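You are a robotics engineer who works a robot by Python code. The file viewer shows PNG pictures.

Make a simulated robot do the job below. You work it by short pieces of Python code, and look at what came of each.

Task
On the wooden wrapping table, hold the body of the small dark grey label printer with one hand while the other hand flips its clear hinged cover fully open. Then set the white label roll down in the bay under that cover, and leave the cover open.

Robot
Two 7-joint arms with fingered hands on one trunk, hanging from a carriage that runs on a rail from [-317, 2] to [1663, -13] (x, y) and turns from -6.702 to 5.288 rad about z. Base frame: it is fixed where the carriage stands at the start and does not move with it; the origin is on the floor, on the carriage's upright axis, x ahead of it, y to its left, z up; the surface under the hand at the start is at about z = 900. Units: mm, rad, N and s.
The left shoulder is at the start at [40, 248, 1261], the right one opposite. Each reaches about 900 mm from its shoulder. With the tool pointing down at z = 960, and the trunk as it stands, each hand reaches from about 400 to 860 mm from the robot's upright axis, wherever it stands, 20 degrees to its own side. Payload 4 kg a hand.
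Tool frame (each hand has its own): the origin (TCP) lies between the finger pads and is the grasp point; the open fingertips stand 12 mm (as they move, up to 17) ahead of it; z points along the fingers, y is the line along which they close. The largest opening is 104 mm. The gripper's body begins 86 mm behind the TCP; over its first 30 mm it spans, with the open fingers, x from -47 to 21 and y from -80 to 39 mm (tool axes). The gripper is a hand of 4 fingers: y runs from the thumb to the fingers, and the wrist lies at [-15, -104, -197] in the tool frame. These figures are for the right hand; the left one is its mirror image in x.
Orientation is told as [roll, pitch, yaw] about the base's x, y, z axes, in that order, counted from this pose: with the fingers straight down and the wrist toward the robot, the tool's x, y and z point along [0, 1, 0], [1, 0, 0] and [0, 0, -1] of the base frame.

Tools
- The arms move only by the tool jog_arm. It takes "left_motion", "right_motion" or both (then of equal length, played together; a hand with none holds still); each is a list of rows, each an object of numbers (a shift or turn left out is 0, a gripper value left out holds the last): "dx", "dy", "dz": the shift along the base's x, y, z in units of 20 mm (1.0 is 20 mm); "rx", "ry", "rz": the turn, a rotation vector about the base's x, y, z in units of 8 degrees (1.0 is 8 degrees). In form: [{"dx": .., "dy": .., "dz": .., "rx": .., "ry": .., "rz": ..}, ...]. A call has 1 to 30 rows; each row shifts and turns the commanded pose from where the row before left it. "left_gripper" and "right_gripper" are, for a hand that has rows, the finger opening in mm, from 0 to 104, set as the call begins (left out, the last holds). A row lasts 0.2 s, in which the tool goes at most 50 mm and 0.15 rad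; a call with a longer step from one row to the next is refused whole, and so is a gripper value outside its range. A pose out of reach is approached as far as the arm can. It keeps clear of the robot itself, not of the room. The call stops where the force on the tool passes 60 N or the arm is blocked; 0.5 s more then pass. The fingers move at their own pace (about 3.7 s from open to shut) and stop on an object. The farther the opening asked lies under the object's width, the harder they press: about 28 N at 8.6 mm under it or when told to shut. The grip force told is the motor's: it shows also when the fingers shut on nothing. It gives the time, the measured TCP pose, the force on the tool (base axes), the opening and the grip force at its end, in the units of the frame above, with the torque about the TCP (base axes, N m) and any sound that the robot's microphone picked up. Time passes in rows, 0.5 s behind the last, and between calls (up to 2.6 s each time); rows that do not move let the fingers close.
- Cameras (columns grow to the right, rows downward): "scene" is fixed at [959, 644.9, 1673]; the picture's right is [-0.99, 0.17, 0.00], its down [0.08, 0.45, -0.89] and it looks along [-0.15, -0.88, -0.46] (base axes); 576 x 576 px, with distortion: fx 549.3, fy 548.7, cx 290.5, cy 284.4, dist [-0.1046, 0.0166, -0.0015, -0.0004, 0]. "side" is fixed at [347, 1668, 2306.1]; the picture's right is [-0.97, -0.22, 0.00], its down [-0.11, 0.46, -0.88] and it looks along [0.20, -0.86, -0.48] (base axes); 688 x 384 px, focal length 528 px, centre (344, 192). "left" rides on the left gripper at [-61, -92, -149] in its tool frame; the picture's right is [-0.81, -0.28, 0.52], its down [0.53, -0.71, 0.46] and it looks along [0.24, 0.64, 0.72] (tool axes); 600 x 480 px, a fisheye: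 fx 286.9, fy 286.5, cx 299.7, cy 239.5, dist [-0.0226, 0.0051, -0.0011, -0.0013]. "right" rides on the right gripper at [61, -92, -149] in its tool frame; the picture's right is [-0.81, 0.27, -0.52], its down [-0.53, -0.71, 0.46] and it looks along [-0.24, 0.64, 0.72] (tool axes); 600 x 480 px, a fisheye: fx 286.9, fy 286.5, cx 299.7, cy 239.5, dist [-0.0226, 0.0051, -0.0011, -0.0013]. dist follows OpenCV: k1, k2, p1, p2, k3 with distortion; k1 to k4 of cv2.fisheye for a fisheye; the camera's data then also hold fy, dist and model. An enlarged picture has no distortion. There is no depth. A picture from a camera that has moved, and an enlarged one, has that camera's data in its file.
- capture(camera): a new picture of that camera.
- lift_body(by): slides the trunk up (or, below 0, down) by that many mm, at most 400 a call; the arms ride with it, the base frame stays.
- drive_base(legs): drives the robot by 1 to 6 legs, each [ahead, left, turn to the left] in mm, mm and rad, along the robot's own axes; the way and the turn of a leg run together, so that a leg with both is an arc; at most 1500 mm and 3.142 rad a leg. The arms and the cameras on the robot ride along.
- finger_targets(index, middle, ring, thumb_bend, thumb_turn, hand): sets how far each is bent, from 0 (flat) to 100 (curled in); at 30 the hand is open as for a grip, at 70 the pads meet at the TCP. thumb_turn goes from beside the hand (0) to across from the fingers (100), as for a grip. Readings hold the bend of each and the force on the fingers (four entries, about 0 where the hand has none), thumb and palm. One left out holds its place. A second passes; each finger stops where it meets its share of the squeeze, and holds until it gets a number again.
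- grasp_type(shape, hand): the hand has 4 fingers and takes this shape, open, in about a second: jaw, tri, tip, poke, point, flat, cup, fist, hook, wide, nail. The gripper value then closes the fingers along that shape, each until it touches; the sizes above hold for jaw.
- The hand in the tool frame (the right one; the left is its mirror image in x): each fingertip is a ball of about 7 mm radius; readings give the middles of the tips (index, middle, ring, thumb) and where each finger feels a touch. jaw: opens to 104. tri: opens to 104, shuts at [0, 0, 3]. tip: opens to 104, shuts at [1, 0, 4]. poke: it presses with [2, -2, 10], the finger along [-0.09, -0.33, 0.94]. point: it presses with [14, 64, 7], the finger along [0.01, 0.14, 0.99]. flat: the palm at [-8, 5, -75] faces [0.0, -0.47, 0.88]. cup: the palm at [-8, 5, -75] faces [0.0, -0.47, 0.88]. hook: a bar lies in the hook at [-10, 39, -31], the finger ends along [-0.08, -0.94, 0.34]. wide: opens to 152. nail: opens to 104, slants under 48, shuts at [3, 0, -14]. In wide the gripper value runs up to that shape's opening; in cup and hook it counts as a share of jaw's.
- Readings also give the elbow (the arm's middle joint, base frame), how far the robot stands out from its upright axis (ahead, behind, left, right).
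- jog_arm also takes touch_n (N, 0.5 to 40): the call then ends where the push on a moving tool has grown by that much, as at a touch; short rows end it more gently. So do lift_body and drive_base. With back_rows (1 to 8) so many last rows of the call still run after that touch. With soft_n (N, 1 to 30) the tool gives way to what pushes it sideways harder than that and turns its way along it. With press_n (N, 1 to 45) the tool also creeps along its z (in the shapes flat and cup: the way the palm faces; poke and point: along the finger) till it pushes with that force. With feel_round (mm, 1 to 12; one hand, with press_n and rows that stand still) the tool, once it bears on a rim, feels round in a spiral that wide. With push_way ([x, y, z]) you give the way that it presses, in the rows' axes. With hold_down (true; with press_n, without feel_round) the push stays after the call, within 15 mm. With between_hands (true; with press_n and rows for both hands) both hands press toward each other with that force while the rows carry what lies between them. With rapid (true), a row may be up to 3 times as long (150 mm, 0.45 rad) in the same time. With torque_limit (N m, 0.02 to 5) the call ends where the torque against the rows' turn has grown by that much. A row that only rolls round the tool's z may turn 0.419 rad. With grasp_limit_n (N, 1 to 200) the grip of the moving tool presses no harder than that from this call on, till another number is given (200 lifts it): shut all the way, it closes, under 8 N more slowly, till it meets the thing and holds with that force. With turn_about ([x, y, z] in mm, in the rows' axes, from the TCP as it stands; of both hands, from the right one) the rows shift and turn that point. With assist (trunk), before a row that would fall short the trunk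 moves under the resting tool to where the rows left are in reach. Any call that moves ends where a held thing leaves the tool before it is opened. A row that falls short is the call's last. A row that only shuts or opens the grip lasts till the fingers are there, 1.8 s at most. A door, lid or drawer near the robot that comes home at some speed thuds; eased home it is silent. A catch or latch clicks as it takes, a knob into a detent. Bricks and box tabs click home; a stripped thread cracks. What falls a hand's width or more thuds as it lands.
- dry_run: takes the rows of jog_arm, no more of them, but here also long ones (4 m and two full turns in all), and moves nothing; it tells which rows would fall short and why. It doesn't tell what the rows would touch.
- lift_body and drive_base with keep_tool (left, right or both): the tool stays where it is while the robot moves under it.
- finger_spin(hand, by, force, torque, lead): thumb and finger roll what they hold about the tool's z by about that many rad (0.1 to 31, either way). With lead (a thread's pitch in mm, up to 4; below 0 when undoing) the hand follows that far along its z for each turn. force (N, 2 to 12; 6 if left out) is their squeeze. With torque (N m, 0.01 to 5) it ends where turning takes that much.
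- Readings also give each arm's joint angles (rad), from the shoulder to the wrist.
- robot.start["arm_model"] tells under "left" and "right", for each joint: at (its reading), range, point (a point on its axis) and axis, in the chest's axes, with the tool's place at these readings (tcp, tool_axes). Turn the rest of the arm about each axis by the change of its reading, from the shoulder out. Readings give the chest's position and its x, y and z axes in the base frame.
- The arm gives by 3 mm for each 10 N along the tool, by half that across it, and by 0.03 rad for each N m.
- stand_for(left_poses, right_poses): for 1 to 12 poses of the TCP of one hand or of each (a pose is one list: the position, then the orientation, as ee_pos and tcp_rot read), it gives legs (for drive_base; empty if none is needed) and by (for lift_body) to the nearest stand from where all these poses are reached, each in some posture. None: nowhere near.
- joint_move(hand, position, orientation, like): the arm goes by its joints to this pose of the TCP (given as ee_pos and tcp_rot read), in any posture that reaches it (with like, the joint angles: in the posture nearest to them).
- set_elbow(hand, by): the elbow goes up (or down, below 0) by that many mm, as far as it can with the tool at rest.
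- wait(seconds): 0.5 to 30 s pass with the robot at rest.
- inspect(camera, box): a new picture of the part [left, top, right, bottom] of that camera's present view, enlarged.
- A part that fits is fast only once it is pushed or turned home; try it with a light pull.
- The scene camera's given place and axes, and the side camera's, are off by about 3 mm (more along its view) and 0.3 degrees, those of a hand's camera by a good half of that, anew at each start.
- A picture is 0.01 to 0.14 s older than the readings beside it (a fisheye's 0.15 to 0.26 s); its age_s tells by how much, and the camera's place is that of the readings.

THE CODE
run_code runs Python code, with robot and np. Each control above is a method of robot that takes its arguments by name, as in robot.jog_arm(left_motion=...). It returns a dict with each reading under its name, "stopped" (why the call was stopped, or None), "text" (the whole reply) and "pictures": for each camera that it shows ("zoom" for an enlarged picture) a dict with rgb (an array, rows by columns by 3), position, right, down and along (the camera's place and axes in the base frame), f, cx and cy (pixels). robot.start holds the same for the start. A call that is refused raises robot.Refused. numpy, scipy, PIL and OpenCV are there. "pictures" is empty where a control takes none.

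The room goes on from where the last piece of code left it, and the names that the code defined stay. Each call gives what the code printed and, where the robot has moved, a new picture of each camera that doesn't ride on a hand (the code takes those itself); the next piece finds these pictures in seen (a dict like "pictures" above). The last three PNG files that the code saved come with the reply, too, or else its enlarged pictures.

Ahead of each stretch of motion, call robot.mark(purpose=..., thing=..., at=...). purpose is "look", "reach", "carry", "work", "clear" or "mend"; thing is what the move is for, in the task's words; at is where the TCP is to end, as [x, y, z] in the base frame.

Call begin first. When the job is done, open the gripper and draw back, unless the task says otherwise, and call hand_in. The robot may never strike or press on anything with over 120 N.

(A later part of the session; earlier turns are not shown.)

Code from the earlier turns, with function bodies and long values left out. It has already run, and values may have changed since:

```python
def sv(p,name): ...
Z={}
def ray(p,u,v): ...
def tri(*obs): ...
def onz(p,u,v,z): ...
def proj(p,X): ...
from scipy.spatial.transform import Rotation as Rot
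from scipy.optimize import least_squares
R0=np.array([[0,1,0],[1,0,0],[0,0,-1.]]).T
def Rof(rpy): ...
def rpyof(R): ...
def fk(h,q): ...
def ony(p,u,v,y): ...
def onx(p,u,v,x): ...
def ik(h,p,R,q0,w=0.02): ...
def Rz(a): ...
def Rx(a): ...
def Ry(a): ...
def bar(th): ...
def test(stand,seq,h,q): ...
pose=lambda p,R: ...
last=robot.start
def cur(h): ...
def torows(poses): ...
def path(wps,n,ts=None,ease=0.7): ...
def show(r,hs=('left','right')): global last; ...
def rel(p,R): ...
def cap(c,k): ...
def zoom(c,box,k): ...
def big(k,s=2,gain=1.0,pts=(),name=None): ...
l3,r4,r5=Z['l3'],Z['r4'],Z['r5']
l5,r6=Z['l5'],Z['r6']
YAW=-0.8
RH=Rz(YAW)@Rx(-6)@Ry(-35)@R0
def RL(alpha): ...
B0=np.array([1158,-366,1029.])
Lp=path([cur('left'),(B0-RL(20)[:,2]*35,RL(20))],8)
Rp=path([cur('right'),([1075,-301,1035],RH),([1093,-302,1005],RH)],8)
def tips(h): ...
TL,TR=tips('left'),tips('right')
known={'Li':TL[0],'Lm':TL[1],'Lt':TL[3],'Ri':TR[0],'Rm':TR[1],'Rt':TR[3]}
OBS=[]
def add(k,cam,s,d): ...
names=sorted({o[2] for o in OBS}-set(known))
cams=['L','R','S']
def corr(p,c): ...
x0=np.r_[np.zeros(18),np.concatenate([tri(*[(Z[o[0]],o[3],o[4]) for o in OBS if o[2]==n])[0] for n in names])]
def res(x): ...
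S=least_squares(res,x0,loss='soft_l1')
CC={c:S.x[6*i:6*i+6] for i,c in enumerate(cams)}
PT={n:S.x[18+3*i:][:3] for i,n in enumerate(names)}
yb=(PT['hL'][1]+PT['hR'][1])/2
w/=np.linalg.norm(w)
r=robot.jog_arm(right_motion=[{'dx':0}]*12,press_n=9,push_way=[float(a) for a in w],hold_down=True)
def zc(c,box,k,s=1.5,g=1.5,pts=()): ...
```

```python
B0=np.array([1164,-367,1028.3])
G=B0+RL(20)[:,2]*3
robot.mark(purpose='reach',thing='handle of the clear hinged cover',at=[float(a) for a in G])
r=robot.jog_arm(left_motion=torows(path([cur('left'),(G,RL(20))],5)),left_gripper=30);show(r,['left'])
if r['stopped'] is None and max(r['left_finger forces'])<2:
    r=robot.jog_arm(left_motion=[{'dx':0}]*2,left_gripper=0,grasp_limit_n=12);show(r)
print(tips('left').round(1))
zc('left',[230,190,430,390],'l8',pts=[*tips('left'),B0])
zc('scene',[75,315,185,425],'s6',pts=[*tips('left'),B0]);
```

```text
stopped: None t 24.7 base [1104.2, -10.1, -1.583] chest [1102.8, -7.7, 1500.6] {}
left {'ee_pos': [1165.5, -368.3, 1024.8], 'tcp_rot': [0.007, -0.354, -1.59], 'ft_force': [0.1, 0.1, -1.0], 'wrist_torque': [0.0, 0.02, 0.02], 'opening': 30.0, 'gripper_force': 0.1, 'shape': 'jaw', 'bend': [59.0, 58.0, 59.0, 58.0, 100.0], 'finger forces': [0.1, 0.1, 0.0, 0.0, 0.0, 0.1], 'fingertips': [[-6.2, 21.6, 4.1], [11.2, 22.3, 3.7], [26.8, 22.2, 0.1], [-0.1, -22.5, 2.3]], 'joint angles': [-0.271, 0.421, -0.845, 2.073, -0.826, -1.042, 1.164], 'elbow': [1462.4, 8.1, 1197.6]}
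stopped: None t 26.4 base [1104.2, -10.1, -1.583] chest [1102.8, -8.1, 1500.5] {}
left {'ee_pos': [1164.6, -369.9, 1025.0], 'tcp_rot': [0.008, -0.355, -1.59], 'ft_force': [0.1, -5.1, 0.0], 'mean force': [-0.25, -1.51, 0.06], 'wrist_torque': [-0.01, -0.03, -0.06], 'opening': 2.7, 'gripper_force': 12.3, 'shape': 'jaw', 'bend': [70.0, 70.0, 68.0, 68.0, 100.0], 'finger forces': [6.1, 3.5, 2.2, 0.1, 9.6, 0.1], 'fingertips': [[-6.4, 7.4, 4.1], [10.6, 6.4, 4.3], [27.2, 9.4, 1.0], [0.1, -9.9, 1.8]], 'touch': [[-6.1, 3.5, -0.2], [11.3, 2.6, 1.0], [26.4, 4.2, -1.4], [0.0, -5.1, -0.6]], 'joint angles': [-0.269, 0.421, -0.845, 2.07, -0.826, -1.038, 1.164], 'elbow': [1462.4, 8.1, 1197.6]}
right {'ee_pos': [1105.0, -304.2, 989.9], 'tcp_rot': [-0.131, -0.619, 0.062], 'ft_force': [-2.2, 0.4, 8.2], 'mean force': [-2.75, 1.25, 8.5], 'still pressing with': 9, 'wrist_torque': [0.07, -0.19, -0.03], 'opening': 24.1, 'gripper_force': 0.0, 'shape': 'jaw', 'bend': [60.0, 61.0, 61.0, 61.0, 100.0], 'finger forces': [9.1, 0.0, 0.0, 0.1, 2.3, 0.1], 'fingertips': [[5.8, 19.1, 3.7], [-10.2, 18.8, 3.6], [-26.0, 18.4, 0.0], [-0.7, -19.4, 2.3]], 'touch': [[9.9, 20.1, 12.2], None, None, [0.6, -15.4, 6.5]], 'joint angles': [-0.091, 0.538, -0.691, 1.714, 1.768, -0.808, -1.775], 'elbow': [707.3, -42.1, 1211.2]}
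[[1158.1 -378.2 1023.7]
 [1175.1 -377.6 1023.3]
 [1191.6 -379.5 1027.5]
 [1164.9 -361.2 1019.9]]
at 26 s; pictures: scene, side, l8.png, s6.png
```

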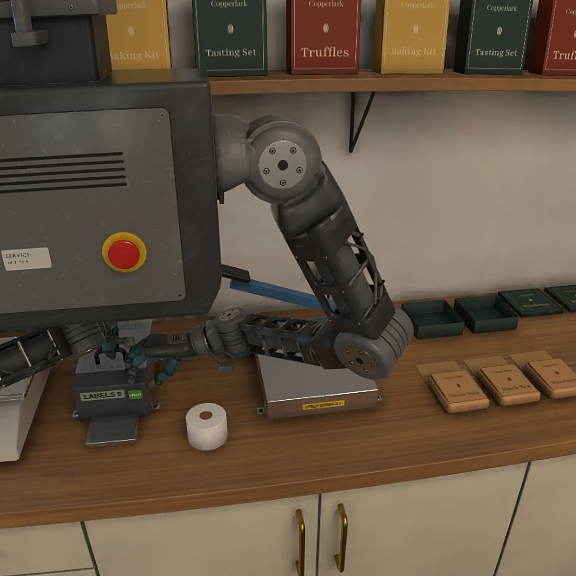

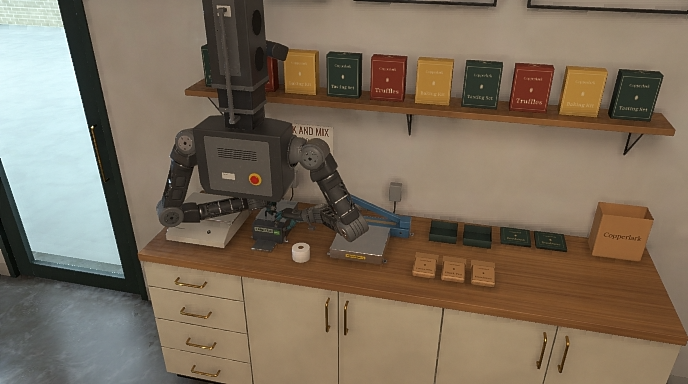

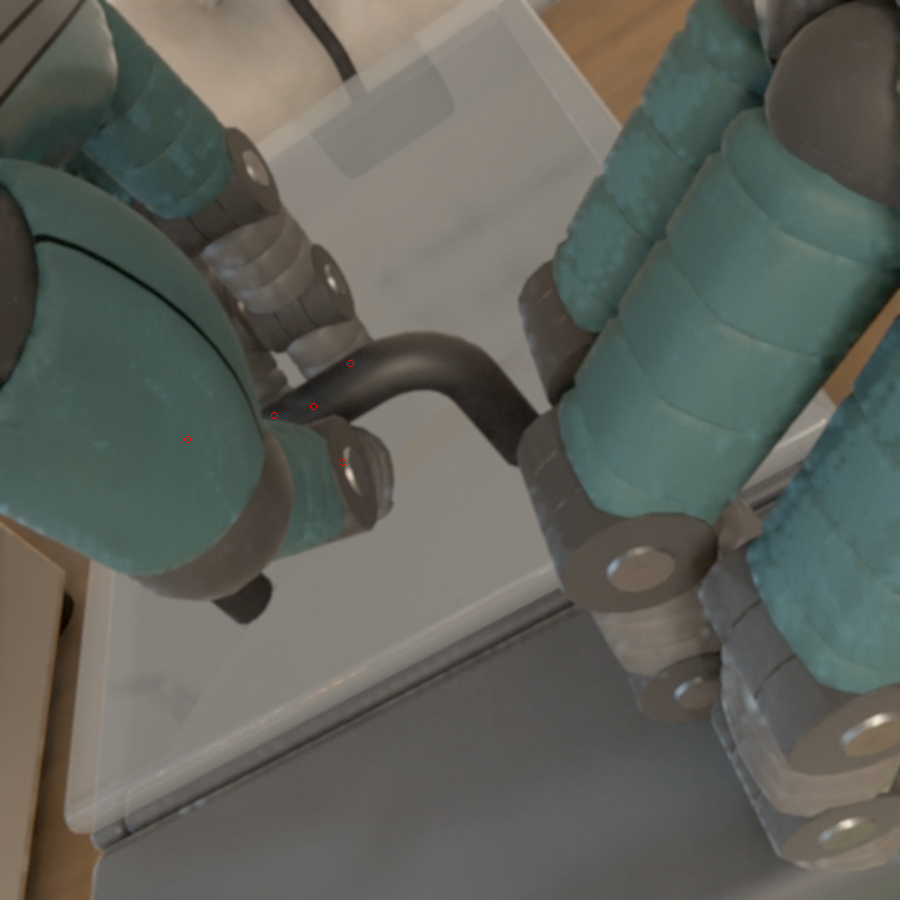

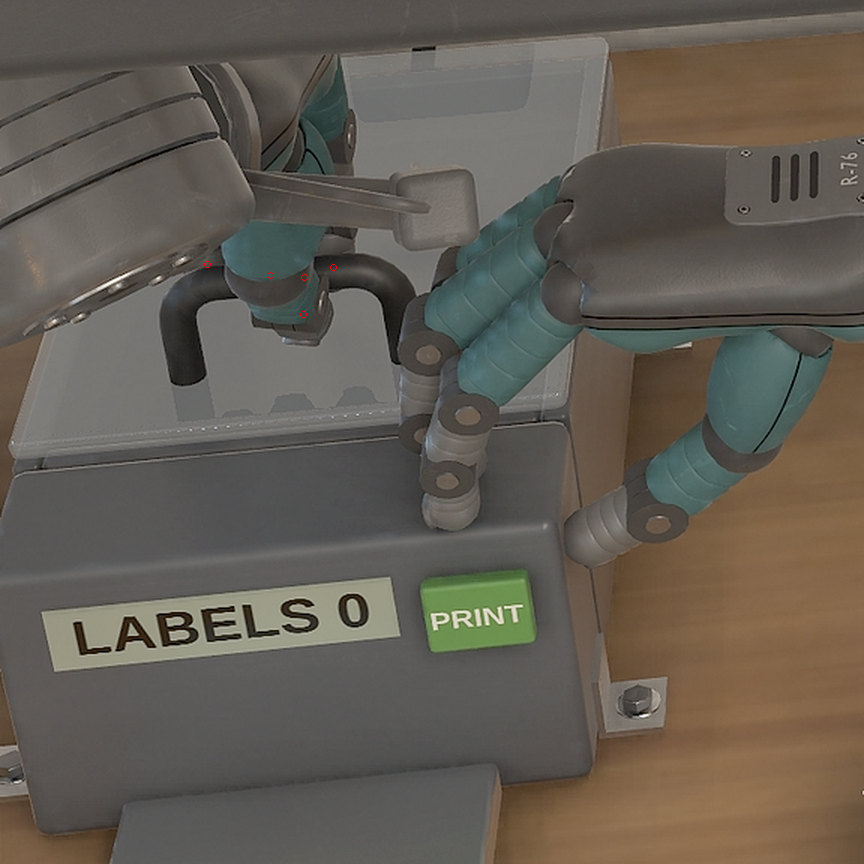

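```python
B0=np.array([1164.6,-367.3,1028.6]);H=np.array([1162.8,-541,992.]);YAW=-0.6
def RA(th): return Rz(YAW)@Rx(th)@Rz(-YAW)
p0,Rg=cur('left');off=Rg.T@(B0-p0);print(off)
def arcpose(th,turn):
    R=RA(turn)@Rg;return H+RA(th)@(B0-H)-R@off,R
def ease(n,e=.7):
    u=np.linspace(0,1,n+1);return (1-e)*u+e*(3*u*u-2*u**3)
turn=lambda th:th*52/96
print(robot.dry_run(left_motion=torows([arcpose(t,turn(t)) for t in np.linspace(0,98,20)]))['text'])
P=[arcpose(t,turn(t)) for t in 45*ease(11)]
P[0]=(P[0][0]+[0,1.3,0],P[0][1])
robot.mark(purpose='work',thing='flip the clear hinged cover open',at=[float(a) for a in arcpose(96,52)[0]])
r=robot.jog_arm(left_motion=torows(P));show(r);print(P[-1][0])
cap('left','l9');cap('right','r9')
zc('scene',[60,300,200,440],'s7');
```

```text
[-0.01569248 -1.18610605 -4.27935815]
every row is in reach
left fingertips at the last pose, as now bent (base frame): [[1157.0, -603.0, 1148.0], [1174.0, -603.0, 1148.0], [1189.0, -607.0, 1149.0], [1163.0, -590.0, 1159.0]]
stopped: None t 29.1 base [1104.2, -10.1, -1.583] chest [1102.7, -7.7, 1500.4] {}
left {'ee_pos': [1163.5, -446.9, 1136.2], 'tcp_rot': [0.006, 0.076, -1.585], 'ft_force': [1.9, 0.2, -0.1], 'wrist_torque': [0.01, -0.02, 0.03], 'opening': 0.3, 'gripper_force': 11.9, 'shape': 'jaw', 'bend': [71.0, 72.0, 70.0, 69.0, 100.0], 'finger forces': [6.4, 0.0, 0.2, 0.0, 7.3, 0.0], 'fingertips': [[-6.3, 3.8, 2.7], [10.5, 1.7, 2.8], [26.3, 7.2, -1.3], [-0.1, -4.0, 1.0]], 'touch': [[-6.3, 3.0, -3.9], None, None, [-1.2, -2.4, -3.0]], 'joint angles': [0.176, 0.232, -0.658, 2.119, -0.068, -1.672, 0.677], 'elbow': [1404.9, -132.2, 1188.9]}
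right {'ee_pos': [1103.6, -304.9, 989.4], 'tcp_rot': [-0.132, -0.617, 0.063], 'ft_force': [-2.6, 1.7, 10.3], 'still pressing with': 9, 'wrist_torque': [0.07, -0.19, 0.0], 'opening': 24.6, 'gripper_force': 0.1, 'shape': 'jaw', 'bend': [61.0, 61.0, 61.0, 61.0, 100.0], 'finger forces': [11.0, 0.1, 0.1, 0.1, 3.6, 0.0], 'fingertips': [[5.8, 19.1, 3.7], [-10.2, 18.8, 3.6], [-26.0, 18.4, 0.0], [-0.7, -19.4, 2.3]], 'touch': [[9.8, 19.9, 12.0], None, None, [-0.5, -15.4, 7.6]], 'joint angles': [-0.089, 0.538, -0.691, 1.714, 1.765, -0.808, -1.772], 'elbow': [707.3, -42.1, 1211.2]}
[1163.81418784 -444.93679037 1136.35906073]
at 29 s; pictures: scene, side, l9.png, r9.png, s7.png
```

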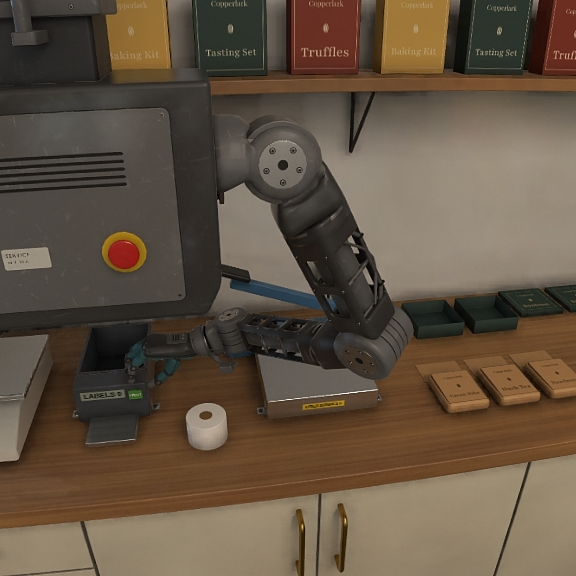

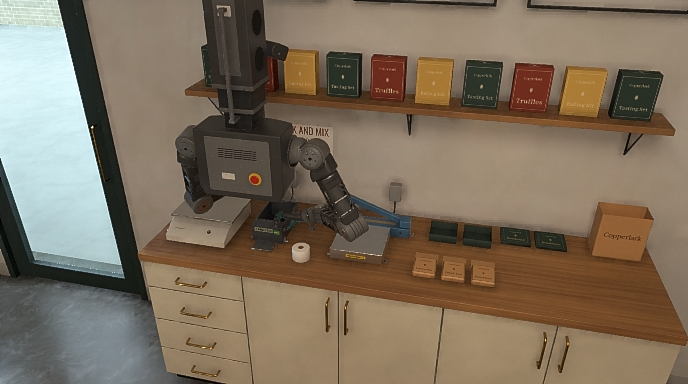

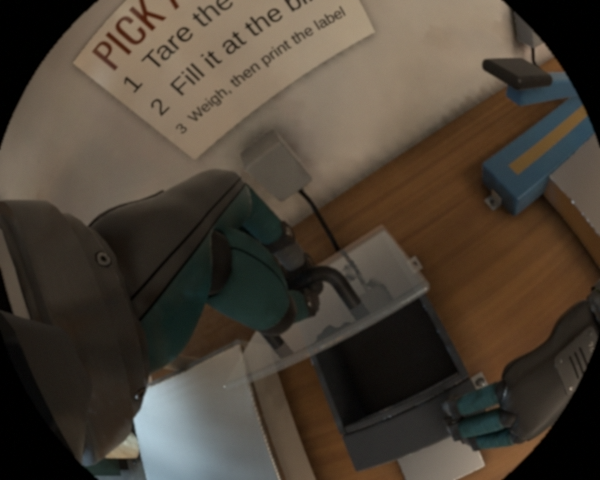

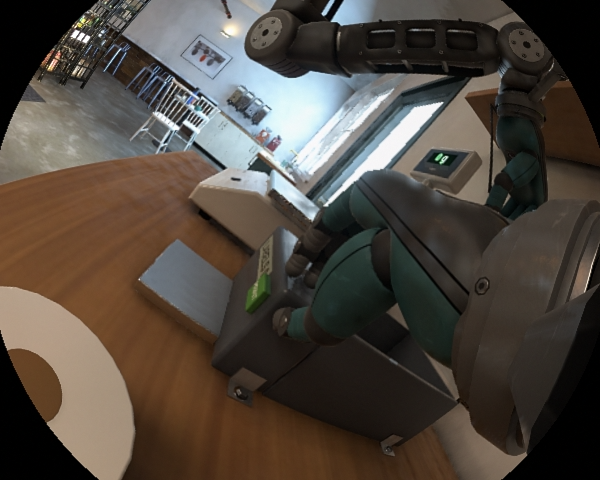

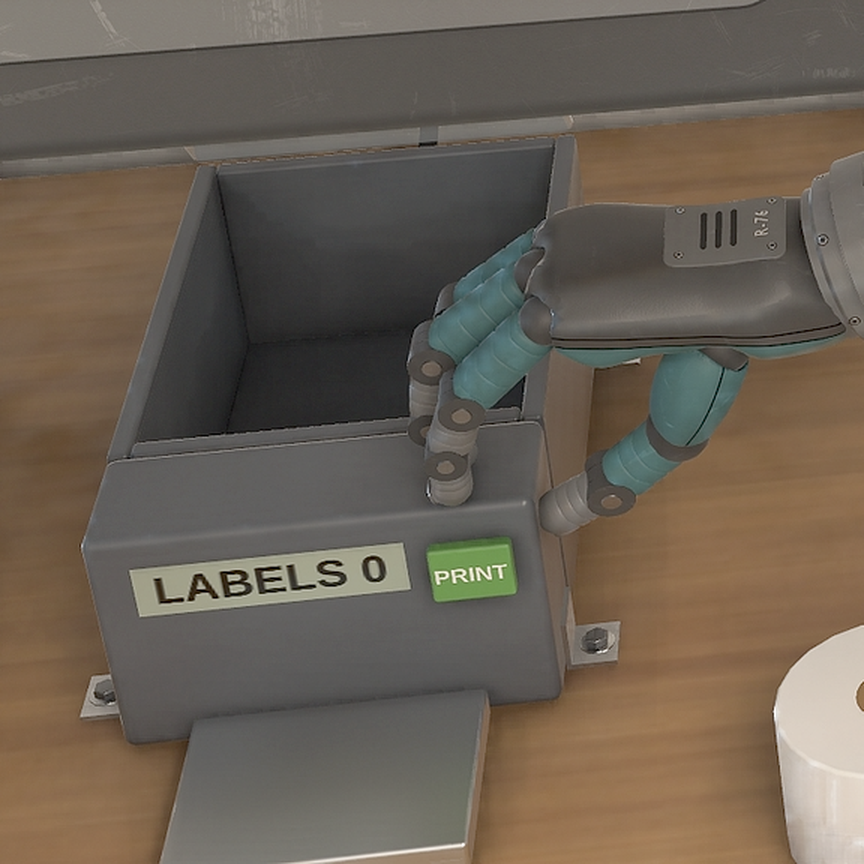

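```python
def cover(th,Hh=None):
    Hh=H if Hh is None else Hh
    P=[[1096,-341,998.5],[1244,-342.5,998.5],[1096,-341,993],[1244,-342.5,993],[1094,-541,998.5],[1094,-541,993],PT['hR'],PT['hL'],B0]
    return [Hh+RA(th)@(np.array(p)-Hh) for p in P]
p,R=cur('left');b=p+R@[0,-.3,-8.6];print(b,np.linalg.norm(b-H),np.linalg.norm(B0-H),np.degrees(np.arctan2(b[2]-H[2],b[1]-H[1]))-11.9)
zc('left',[215,205,455,405],'l10',s=1.8,pts=cover(46.5))
zc('right',[400,340,500,440],'r10',s=1,pts=cover(46.5));
```

```text
[1163.44338007 -447.25305664 1144.79779886] 179.2653638119828 177.52320975016193 46.569387588666814
at 29 s; pictures: l10.png, r10.png
```

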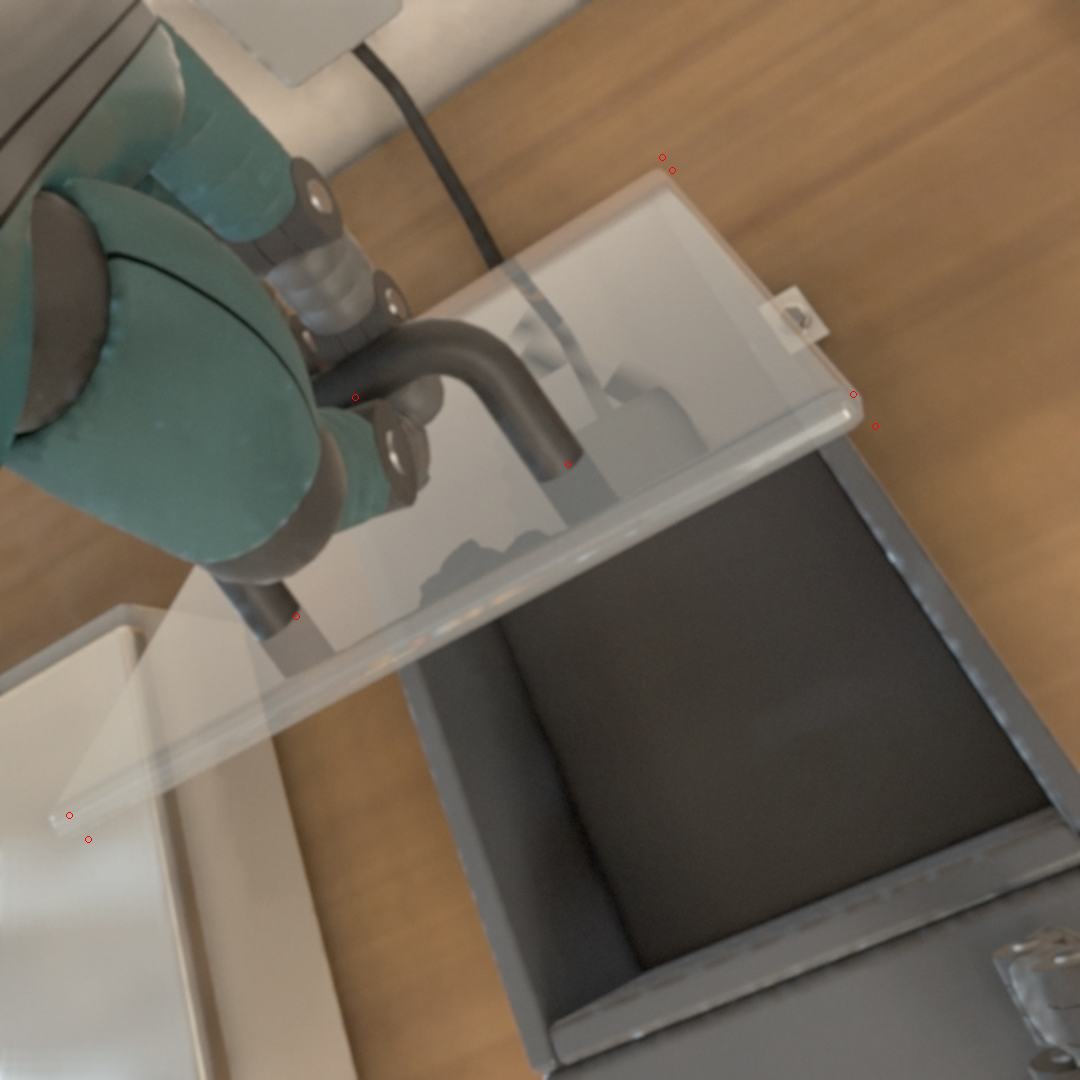

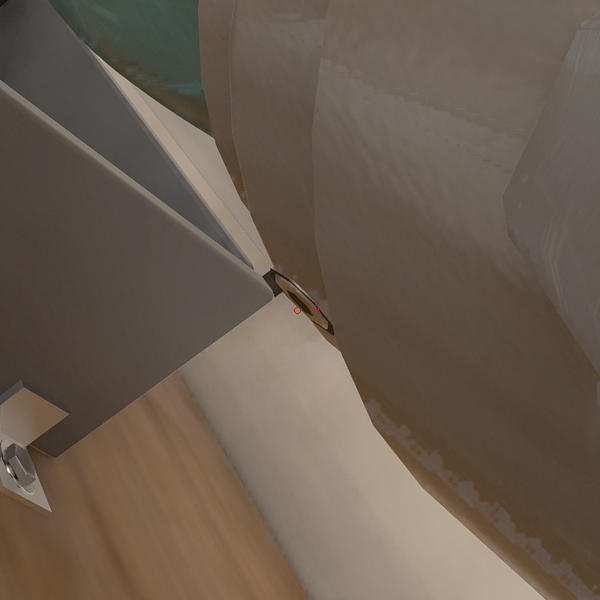

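```python
H=np.array([1163.8,-540,995.]);B0=np.array([1165.4,-367.3,1028.6]);off=np.array([0,-.3,-8.6])
def ap(th,al):
    R=RL(al);return H+RA(th)@(B0-H)-R@off,R
def state():
    p,R=cur('left');b=p+R@off;print('bar',b.round(1),'r',np.linalg.norm((b-H)[1:]).round(1),'theta',(np.degrees(np.arctan2(b[2]-H[2],b[1]-H[1]))-11).round(1))
P=[cur('left')]+[ap(47.2+u*(86-47.2),-4.4+u*(-26+4.4)) for u in ease(10)[1:]]
r=robot.jog_arm(left_motion=torows(P));show(r);state()
if r['stopped'] is None and np.linalg.norm(r['left_ft_force'])<7:
    P=[ap(86+u*14,-26-7*u) for u in np.linspace(0,1,10)]
    r=robot.jog_arm(left_motion=torows(P),touch_n=4);show(r);state()
cap('left','l11');zoom('side',[225,130,345,250],'d5');
```

```text
stopped: None t 31.6 base [1104.2, -10.1, -1.583] chest [1102.8, -7.8, 1500.8] {}
left {'ee_pos': [1164.3, -559.2, 1162.5], 'tcp_rot': [0.002, 0.451, -1.578], 'ft_force': [-0.5, 0.8, 1.2], 'wrist_torque': [-0.02, -0.01, 0.03], 'opening': 0.2, 'gripper_force': 12.0, 'shape': 'jaw', 'bend': [71.0, 72.0, 70.0, 69.0, 100.0], 'finger forces': [2.5, 0.0, 0.0, 0.1, 0.0, 0.0], 'fingertips': [[-6.0, 3.8, 4.4], [10.7, 0.7, 3.4], [26.3, 7.2, -1.3], [-0.1, -4.0, 1.0]], 'touch': [[-7.6, 4.8, -12.5], None, None, None], 'joint angles': [0.764, 0.213, -0.733, 1.487, 0.527, -1.784, 0.71], 'elbow': [1392.3, -291.0, 1286.1]}
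right {'ee_pos': [1103.6, -305.2, 989.4], 'tcp_rot': [-0.127, -0.617, 0.063], 'ft_force': [-1.6, 0.0, 10.1], 'still pressing with': 9, 'wrist_torque': [0.09, -0.17, 0.02], 'opening': 25.0, 'gripper_force': 0.1, 'shape': 'jaw', 'bend': [61.0, 61.0, 61.0, 61.0, 100.0], 'finger forces': [10.4, 0.0, 0.0, 0.0, 3.5, 0.1], 'fingertips': [[5.8, 19.1, 3.7], [-10.2, 18.8, 3.6], [-26.0, 18.4, 0.0], [-0.7, -19.4, 2.3]], 'touch': [[10.5, 20.0, 12.1], None, None, [0.2, -14.8, 5.8]], 'joint angles': [-0.089, 0.538, -0.691, 1.71, 1.766, -0.808, -1.772], 'elbow': [707.3, -42.1, 1211.2]}
bar [1164.3 -562.7 1170.4] r 176.8 theta 86.4
stopped: stopped in row 9 (left hand): the force on the tool changed by as much as was asked; the commanded pose now lies on the row's line, as far along as the tool got t 34.2 base [1104.2, -10.1, -1.583] chest [1102.8, -7.6, 1500.4] {}
left {'ee_pos': [1163.2, -597.0, 1153.7], 'tcp_rot': [-0.004, 0.571, -1.58], 'ft_force': [-0.1, 3.3, 1.0], 'wrist_torque': [-0.02, 0.03, 0.04], 'opening': 0.2, 'gripper_force': 12.3, 'shape': 'jaw', 'bend': [71.0, 72.0, 70.0, 69.0, 100.0], 'finger forces': [1.1, 0.1, 0.0, 0.0, 0.0, 0.1], 'fingertips': [[-6.3, 2.9, 4.3], [10.7, 0.7, 3.4], [26.3, 7.2, -1.3], [-0.1, -4.0, 1.0]], 'touch': [[-7.7, 4.1, -12.1], None, None, None], 'joint angles': [0.976, 0.188, -0.888, 1.141, 0.761, -1.684, 0.675], 'elbow': [1386.4, -330.5, 1337.2]}
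right {'ee_pos': [1103.5, -305.4, 989.4], 'tcp_rot': [-0.131, -0.618, 0.059], 'ft_force': [-1.9, -1.3, 9.4], 'still pressing with': 9, 'wrist_torque': [0.09, -0.13, -0.05], 'opening': 25.2, 'gripper_force': 0.1, 'shape': 'jaw', 'bend': [61.0, 61.0, 61.0, 60.0, 100.0], 'finger forces': [9.6, 0.1, 0.1, 0.0, 3.6, 0.1], 'fingertips': [[5.8, 19.1, 3.7], [-10.2, 18.8, 3.6], [-26.0, 18.4, 0.0], [-0.7, -19.4, 2.3]], 'touch': [[10.0, 19.9, 12.3], None, None, [0.3, -15.7, 5.7]], 'joint angles': [-0.087, 0.538, -0.691, 1.712, 1.766, -0.808, -1.77], 'elbow': [706.7, -42.2, 1211.8]}
bar [1163.2 -601.4 1161.1] r 177.1 theta 99.3
at 34 s; pictures: scene, side, l11.png, d5.png
```

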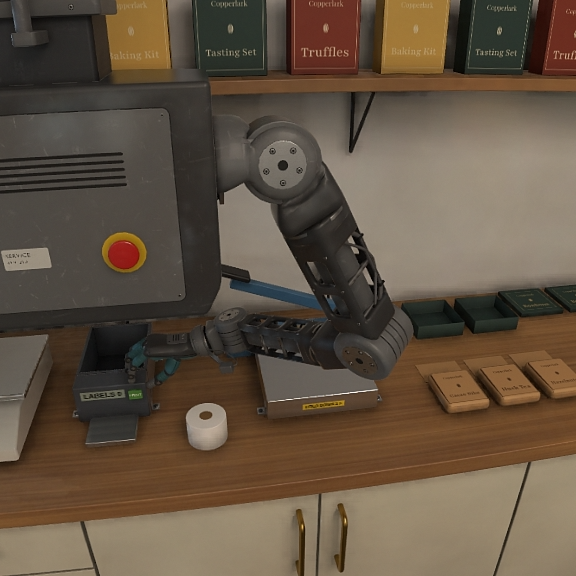

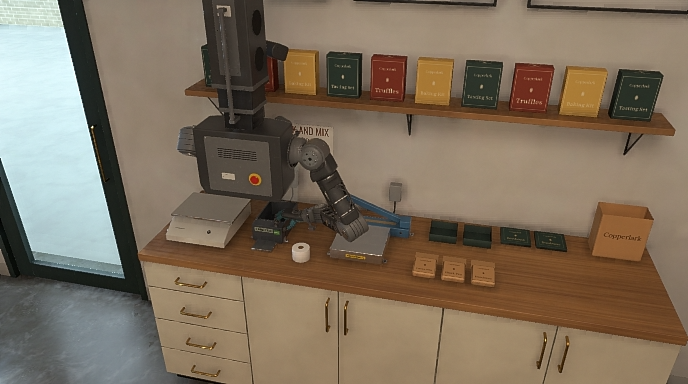

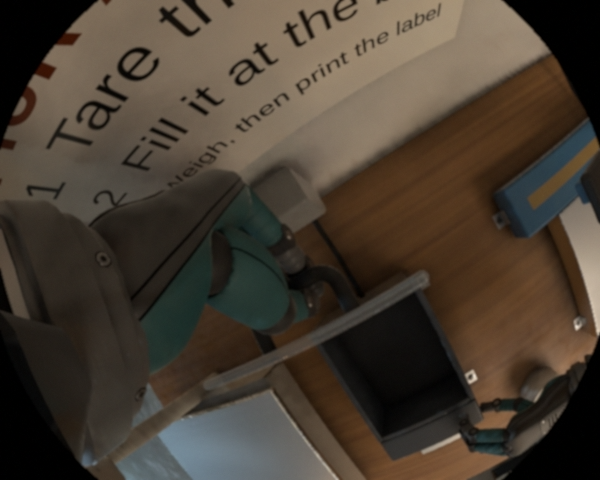

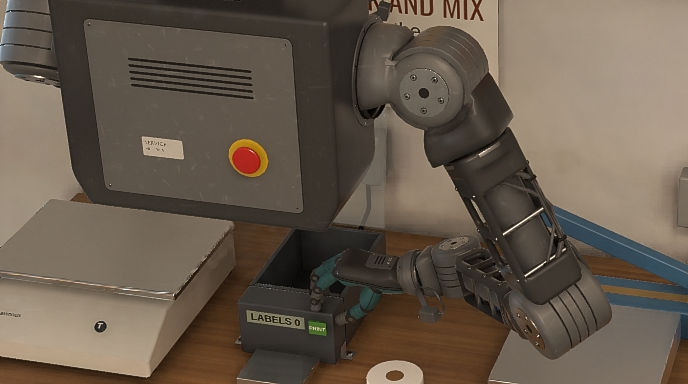

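```python
r=robot.wait(seconds=0.6);show(r)
zc('left',[190,200,450,410],'l12',s=1.8,pts=cover(99))
cap('right','r11');zc('scene',[60,300,200,440],'s8',pts=cover(99));
```

```text
stopped: None t 34.8 base [1104.2, -10.1, -1.583] chest [1102.7, -7.5, 1500.4] {}
left {'ee_pos': [1163.1, -596.9, 1153.7], 'tcp_rot': [-0.004, 0.571, -1.58], 'ft_force': [0.5, 3.1, 0.5], 'mean force': [-0.23, 2.82, 1.06], 'wrist_torque': [-0.04, -0.03, 0.02], 'opening': 0.2, 'gripper_force': 11.8, 'shape': 'jaw', 'bend': [71.0, 72.0, 70.0, 69.0, 100.0], 'finger forces': [1.1, 0.0, 0.0, 0.0, 0.0, 0.0], 'fingertips': [[-6.3, 2.9, 4.3], [10.7, 0.7, 3.4], [26.3, 7.2, -1.3], [-0.1, -4.0, 1.0]], 'touch': [[-6.4, 4.6, -13.5], None, None, None], 'joint angles': [0.977, 0.188, -0.888, 1.141, 0.761, -1.684, 0.675], 'elbow': [1386.4, -330.5, 1337.2]}
right {'ee_pos': [1103.2, -304.8, 989.5], 'tcp_rot': [-0.126, -0.616, 0.062], 'ft_force': [-2.8, 1.1, 10.3], 'mean force': [-1.82, 0.3, 9.55], 'still pressing with': 9, 'wrist_torque': [0.08, -0.13, 0.02], 'opening': 22.7, 'gripper_force': 0.0, 'shape': 'jaw', 'bend': [61.0, 61.0, 61.0, 62.0, 100.0], 'finger forces': [9.4, 0.1, 0.0, 0.0, 4.0, 0.0], 'fingertips': [[5.8, 19.1, 3.7], [-10.2, 18.8, 3.6], [-26.0, 18.4, 0.0], [-0.7, -19.4, 2.3]], 'touch': [[8.9, 19.3, 11.8], None, None, [-0.2, -16.0, 6.9]], 'joint angles': [-0.089, 0.539, -0.691, 1.714, 1.765, -0.808, -1.77], 'elbow': [707.4, -42.6, 1212.6]}
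at 35 s; pictures: scene, side, l12.png, r11.png, s8.png
```

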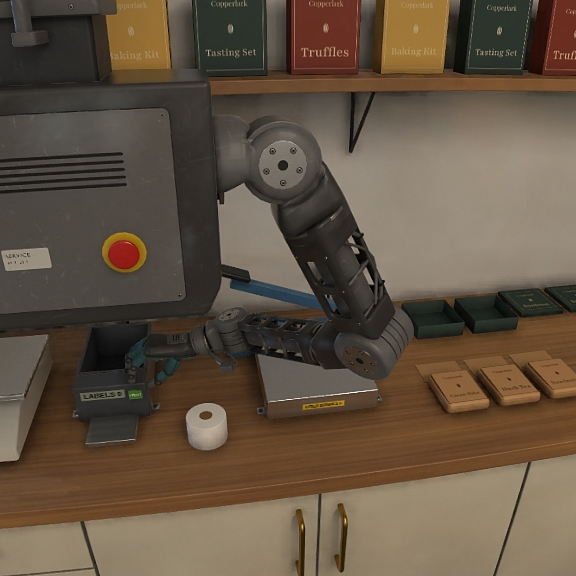

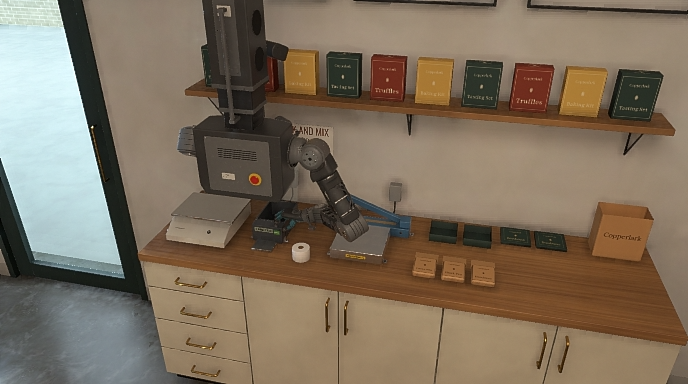

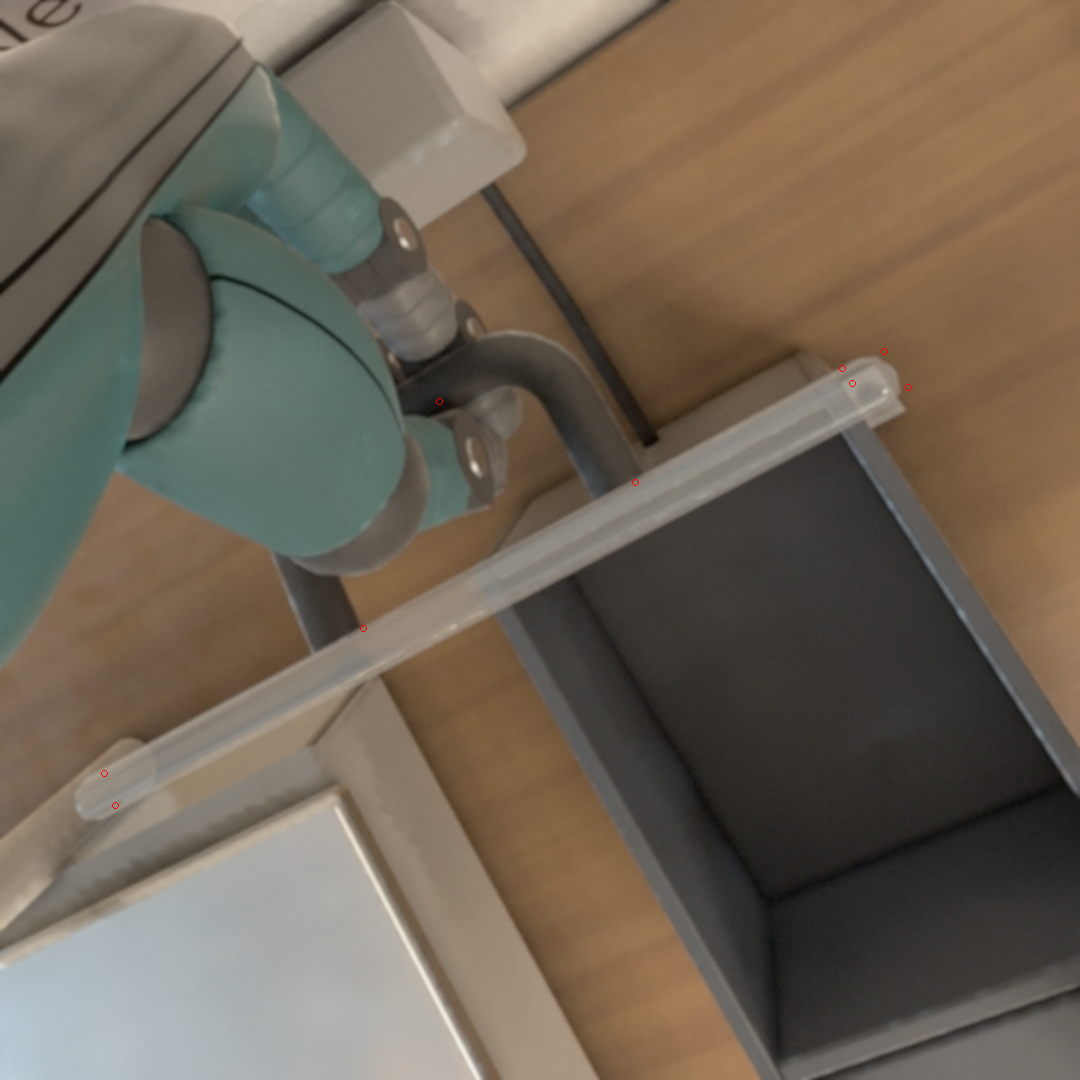

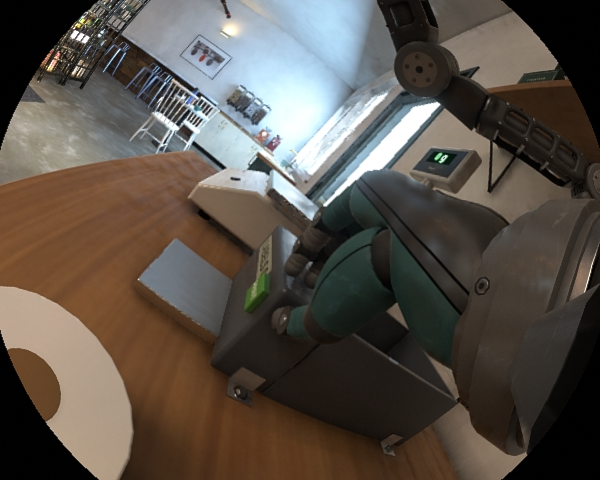

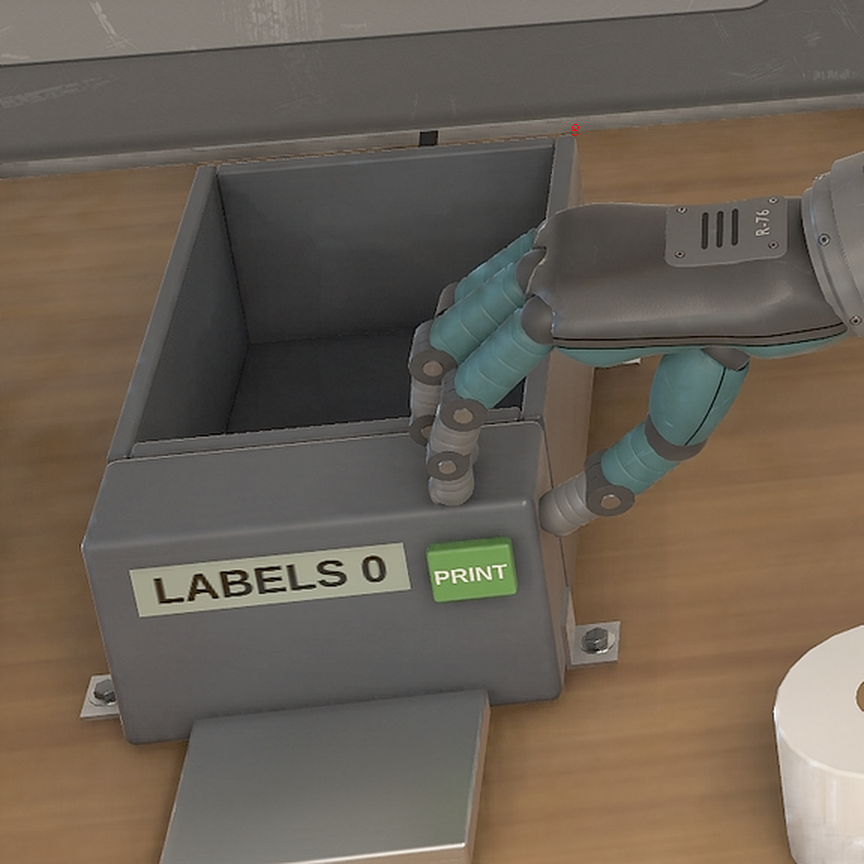

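```python
nrm=RA(99.3)@np.array([0,0,1.]);upc=RA(99.3)@Rz(YAW)@np.array([0,1.,0])
p,R=cur('left')
robot.mark(purpose='clear',thing='clear hinged cover',at=[1163,-600,1222])
P=[(p+nrm*s+upc*t,R) for s,t in [(0,0),(1,0),(3,0),(5.2,0.5),(7,2),(7.8,4)]]
r=robot.jog_arm(left_motion=torows(P),left_gripper=22);show(r)
zc('left',[190,200,450,410],'l13',s=1.5,pts=cover(99));
```

```text
stopped: None t 36.3 base [1104.2, -10.1, -1.583] chest [1102.9, -7.8, 1500.4] {}
left {'ee_pos': [1163.6, -604.2, 1156.5], 'tcp_rot': [-0.004, 0.571, -1.58], 'ft_force': [1.1, 0.5, -0.2], 'wrist_torque': [0.0, -0.01, 0.02], 'opening': 21.3, 'gripper_force': 0.1, 'shape': 'jaw', 'bend': [62.0, 62.0, 62.0, 62.0, 100.0], 'finger forces': [0.0, 0.0, 0.0, 0.0, 0.0, 0.0], 'fingertips': [[-6.3, 17.9, 3.8], [11.5, 17.5, 3.7], [27.1, 17.7, 0.4], [-0.1, -19.2, 2.8]], 'joint angles': [0.998, 0.171, -0.885, 1.096, 0.761, -1.676, 0.654], 'elbow': [1374.6, -333.2, 1338.9]}
right {'ee_pos': [1103.5, -304.9, 989.6], 'tcp_rot': [-0.13, -0.616, 0.06], 'ft_force': [-1.3, 0.3, 8.6], 'still pressing with': 9, 'wrist_torque': [0.08, -0.11, -0.01], 'opening': 24.3, 'gripper_force': 0.0, 'shape': 'jaw', 'bend': [61.0, 61.0, 61.0, 61.0, 100.0], 'finger forces': [8.5, 0.0, 0.1, 0.1, 3.5, 0.1], 'fingertips': [[5.8, 19.1, 3.7], [-10.2, 18.8, 3.6], [-26.0, 18.4, 0.0], [-0.7, -19.4, 2.3]], 'touch': [[10.0, 20.4, 11.8], None, None, [-0.6, -15.4, 6.8]], 'joint angles': [-0.089, 0.539, -0.691, 1.716, 1.765, -0.806, -1.768], 'elbow': [707.4, -42.6, 1212.6]}
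at 36 s; pictures: scene, side, l13.png
```

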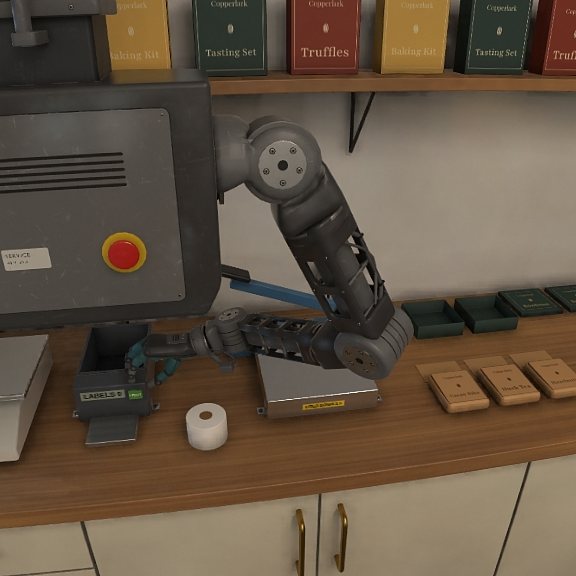

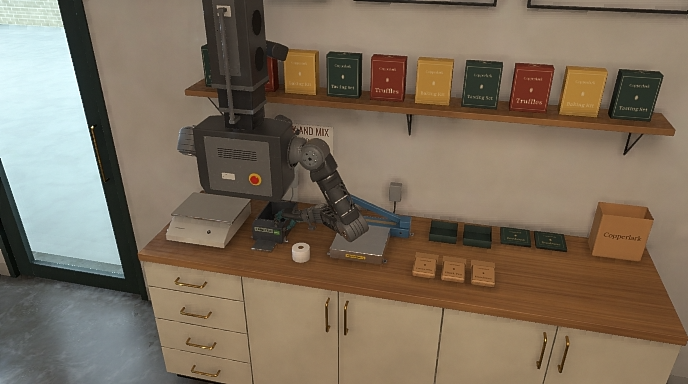

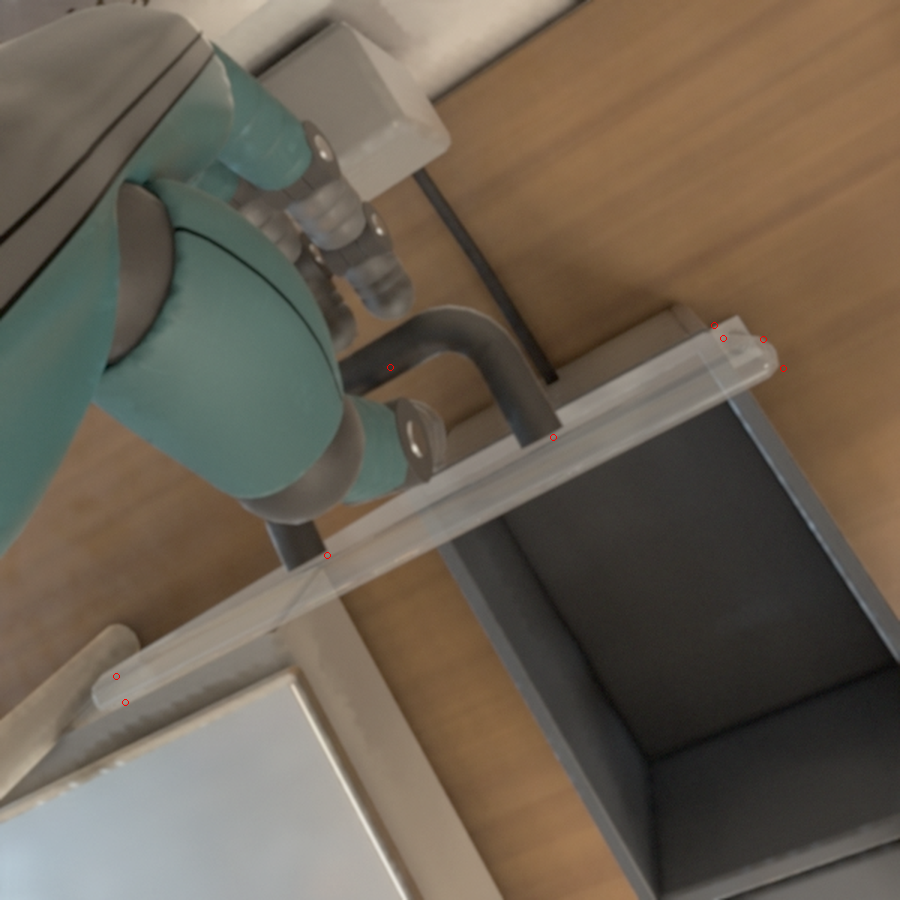

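```python
p,R=cur('left')
W=[(p,R),(p+upc*18,R),(p+upc*42,RL(-25)),([1166,-598,1221],RL(-16)),([1195,-545,1226],RL(-8)),([1260,-470,1212],RL(0)),([1335,-415,1170],RL(6))]
Lp=path(W,18,ts=[0,.09,.2,.32,.5,.74,1])
t=robot.dry_run(left_motion=torows(Lp))['text'];print(t)
print([ (q+Rq@[15,-104,-197]).round() .tolist() for q,Rq in Lp[:10]])
if t.startswith('every row'):
    robot.mark(purpose='clear',thing='clear hinged cover',at=[1335,-415,1170])
    r=robot.jog_arm(left_motion=torows(Lp));show(r)
s3c=corr(Z['s3'],CC['S'])
for z in (952,955,958): print(z,[onz(s3c,u,v,z).tolist() for u,v in [(278.5,221),(161,232),(397,214),(290,147),(268,303)]])
print('bottom front',onz(s3c,278,429,900))
print('bay floor',ony(Z['s8'],247/1.5,343/1.5,-533),'rim',[onz(Z['s8'],u/1.5,v/1.5,990).tolist() for u,v in [(217,176),(554,148),(133,443),(521,408)]])
cap('left','l14');zc('right',[0,280,150,480],'r12',s=1,g=1);
```

```text
every row is in reach
left fingertips at the last pose, as now bent (base frame): [[1330.0, -433.0, 1167.0], [1348.0, -433.0, 1167.0], [1362.0, -433.0, 1171.0], [1336.0, -396.0, 1164.0]]
[[1179.0, -623.0, 1378.0], [1179.0, -624.0, 1383.0], [1179.0, -625.0, 1390.0], [1179.0, -623.0, 1399.0], [1179.0, -611.0, 1411.0], [1179.0, -595.0, 1423.0], [1180.0, -569.0, 1436.0], [1184.0, -541.0, 1439.0], [1195.0, -507.0, 1439.0], [1211.0, -470.0, 1436.0]]
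stopped: None t 40.6 base [1104.2, -10.1, -1.583] chest [1101.7, -8.8, 1502.1] {}
left {'ee_pos': [1336.1, -414.4, 1168.1], 'tcp_rot': [0.0, -0.106, -1.581], 'ft_force': [-0.1, 0.4, -0.2], 'wrist_torque': [-0.02, 0.01, 0.01], 'opening': 21.7, 'gripper_force': 0.1, 'shape': 'jaw', 'bend': [62.0, 62.0, 62.0, 62.0, 100.0], 'finger forces': [0.0, 0.0, 0.1, 0.0, 0.0, 0.1], 'fingertips': [[-6.3, 17.9, 3.8], [10.9, 18.6, 3.9], [27.1, 17.7, 0.4], [-0.1, -19.2, 2.8]], 'joint angles': [0.23, 1.244, -0.756, 2.475, 0.278, -1.208, 1.227], 'elbow': [1651.5, -103.1, 1386.0]}
right {'ee_pos': [1103.5, -305.2, 989.5], 'tcp_rot': [-0.13, -0.614, 0.06], 'ft_force': [-2.4, -0.1, 7.8], 'still pressing with': 9, 'wrist_torque': [0.08, -0.17, -0.01], 'opening': 24.7, 'gripper_force': 0.0, 'shape': 'jaw', 'bend': [61.0, 61.0, 61.0, 60.0, 100.0], 'finger forces': [8.4, 0.1, 0.0, 0.1, 3.3, 0.0], 'fingertips': [[5.8, 19.1, 3.7], [-10.2, 18.8, 3.6], [-26.0, 18.4, 0.0], [-0.7, -19.4, 2.3]], 'touch': [[9.5, 20.2, 12.4], None, None, [0.7, -14.7, 5.7]], 'joint angles': [-0.089, 0.538, -0.691, 1.712, 1.765, -0.806, -1.772], 'elbow': [707.4, -42.6, 1212.6]}
952 [[977.9, -217.5, 952.0], [1017.3, -218.7, 952.0], [938.0, -214.2, 952.0], [972.6, -256.0, 952.0], [982.8, -177.3, 952.0]]
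955 [[977.9, -213.9, 955.0], [1017.1, -215.1, 955.0], [938.1, -210.6, 955.0], [972.5, -252.3, 955.0], [982.7, -173.9, 955.0]]
958 [[977.8, -210.3, 958.0], [1016.8, -211.5, 958.0], [938.2, -207.0, 958.0], [972.5, -248.5, 958.0], [982.6, -170.5, 958.0]]
bottom front [ 983.2 -174.2  900. ]
bay floor [1234.7 -533.   908.9] rim [[1233.6, -531.9, 990.0], [1101.8, -531.0, 990.0], [1236.3, -351.1, 990.0], [1103.3, -349.2, 990.0]]
at 41 s; pictures: scene, side, l14.png, r12.png
```

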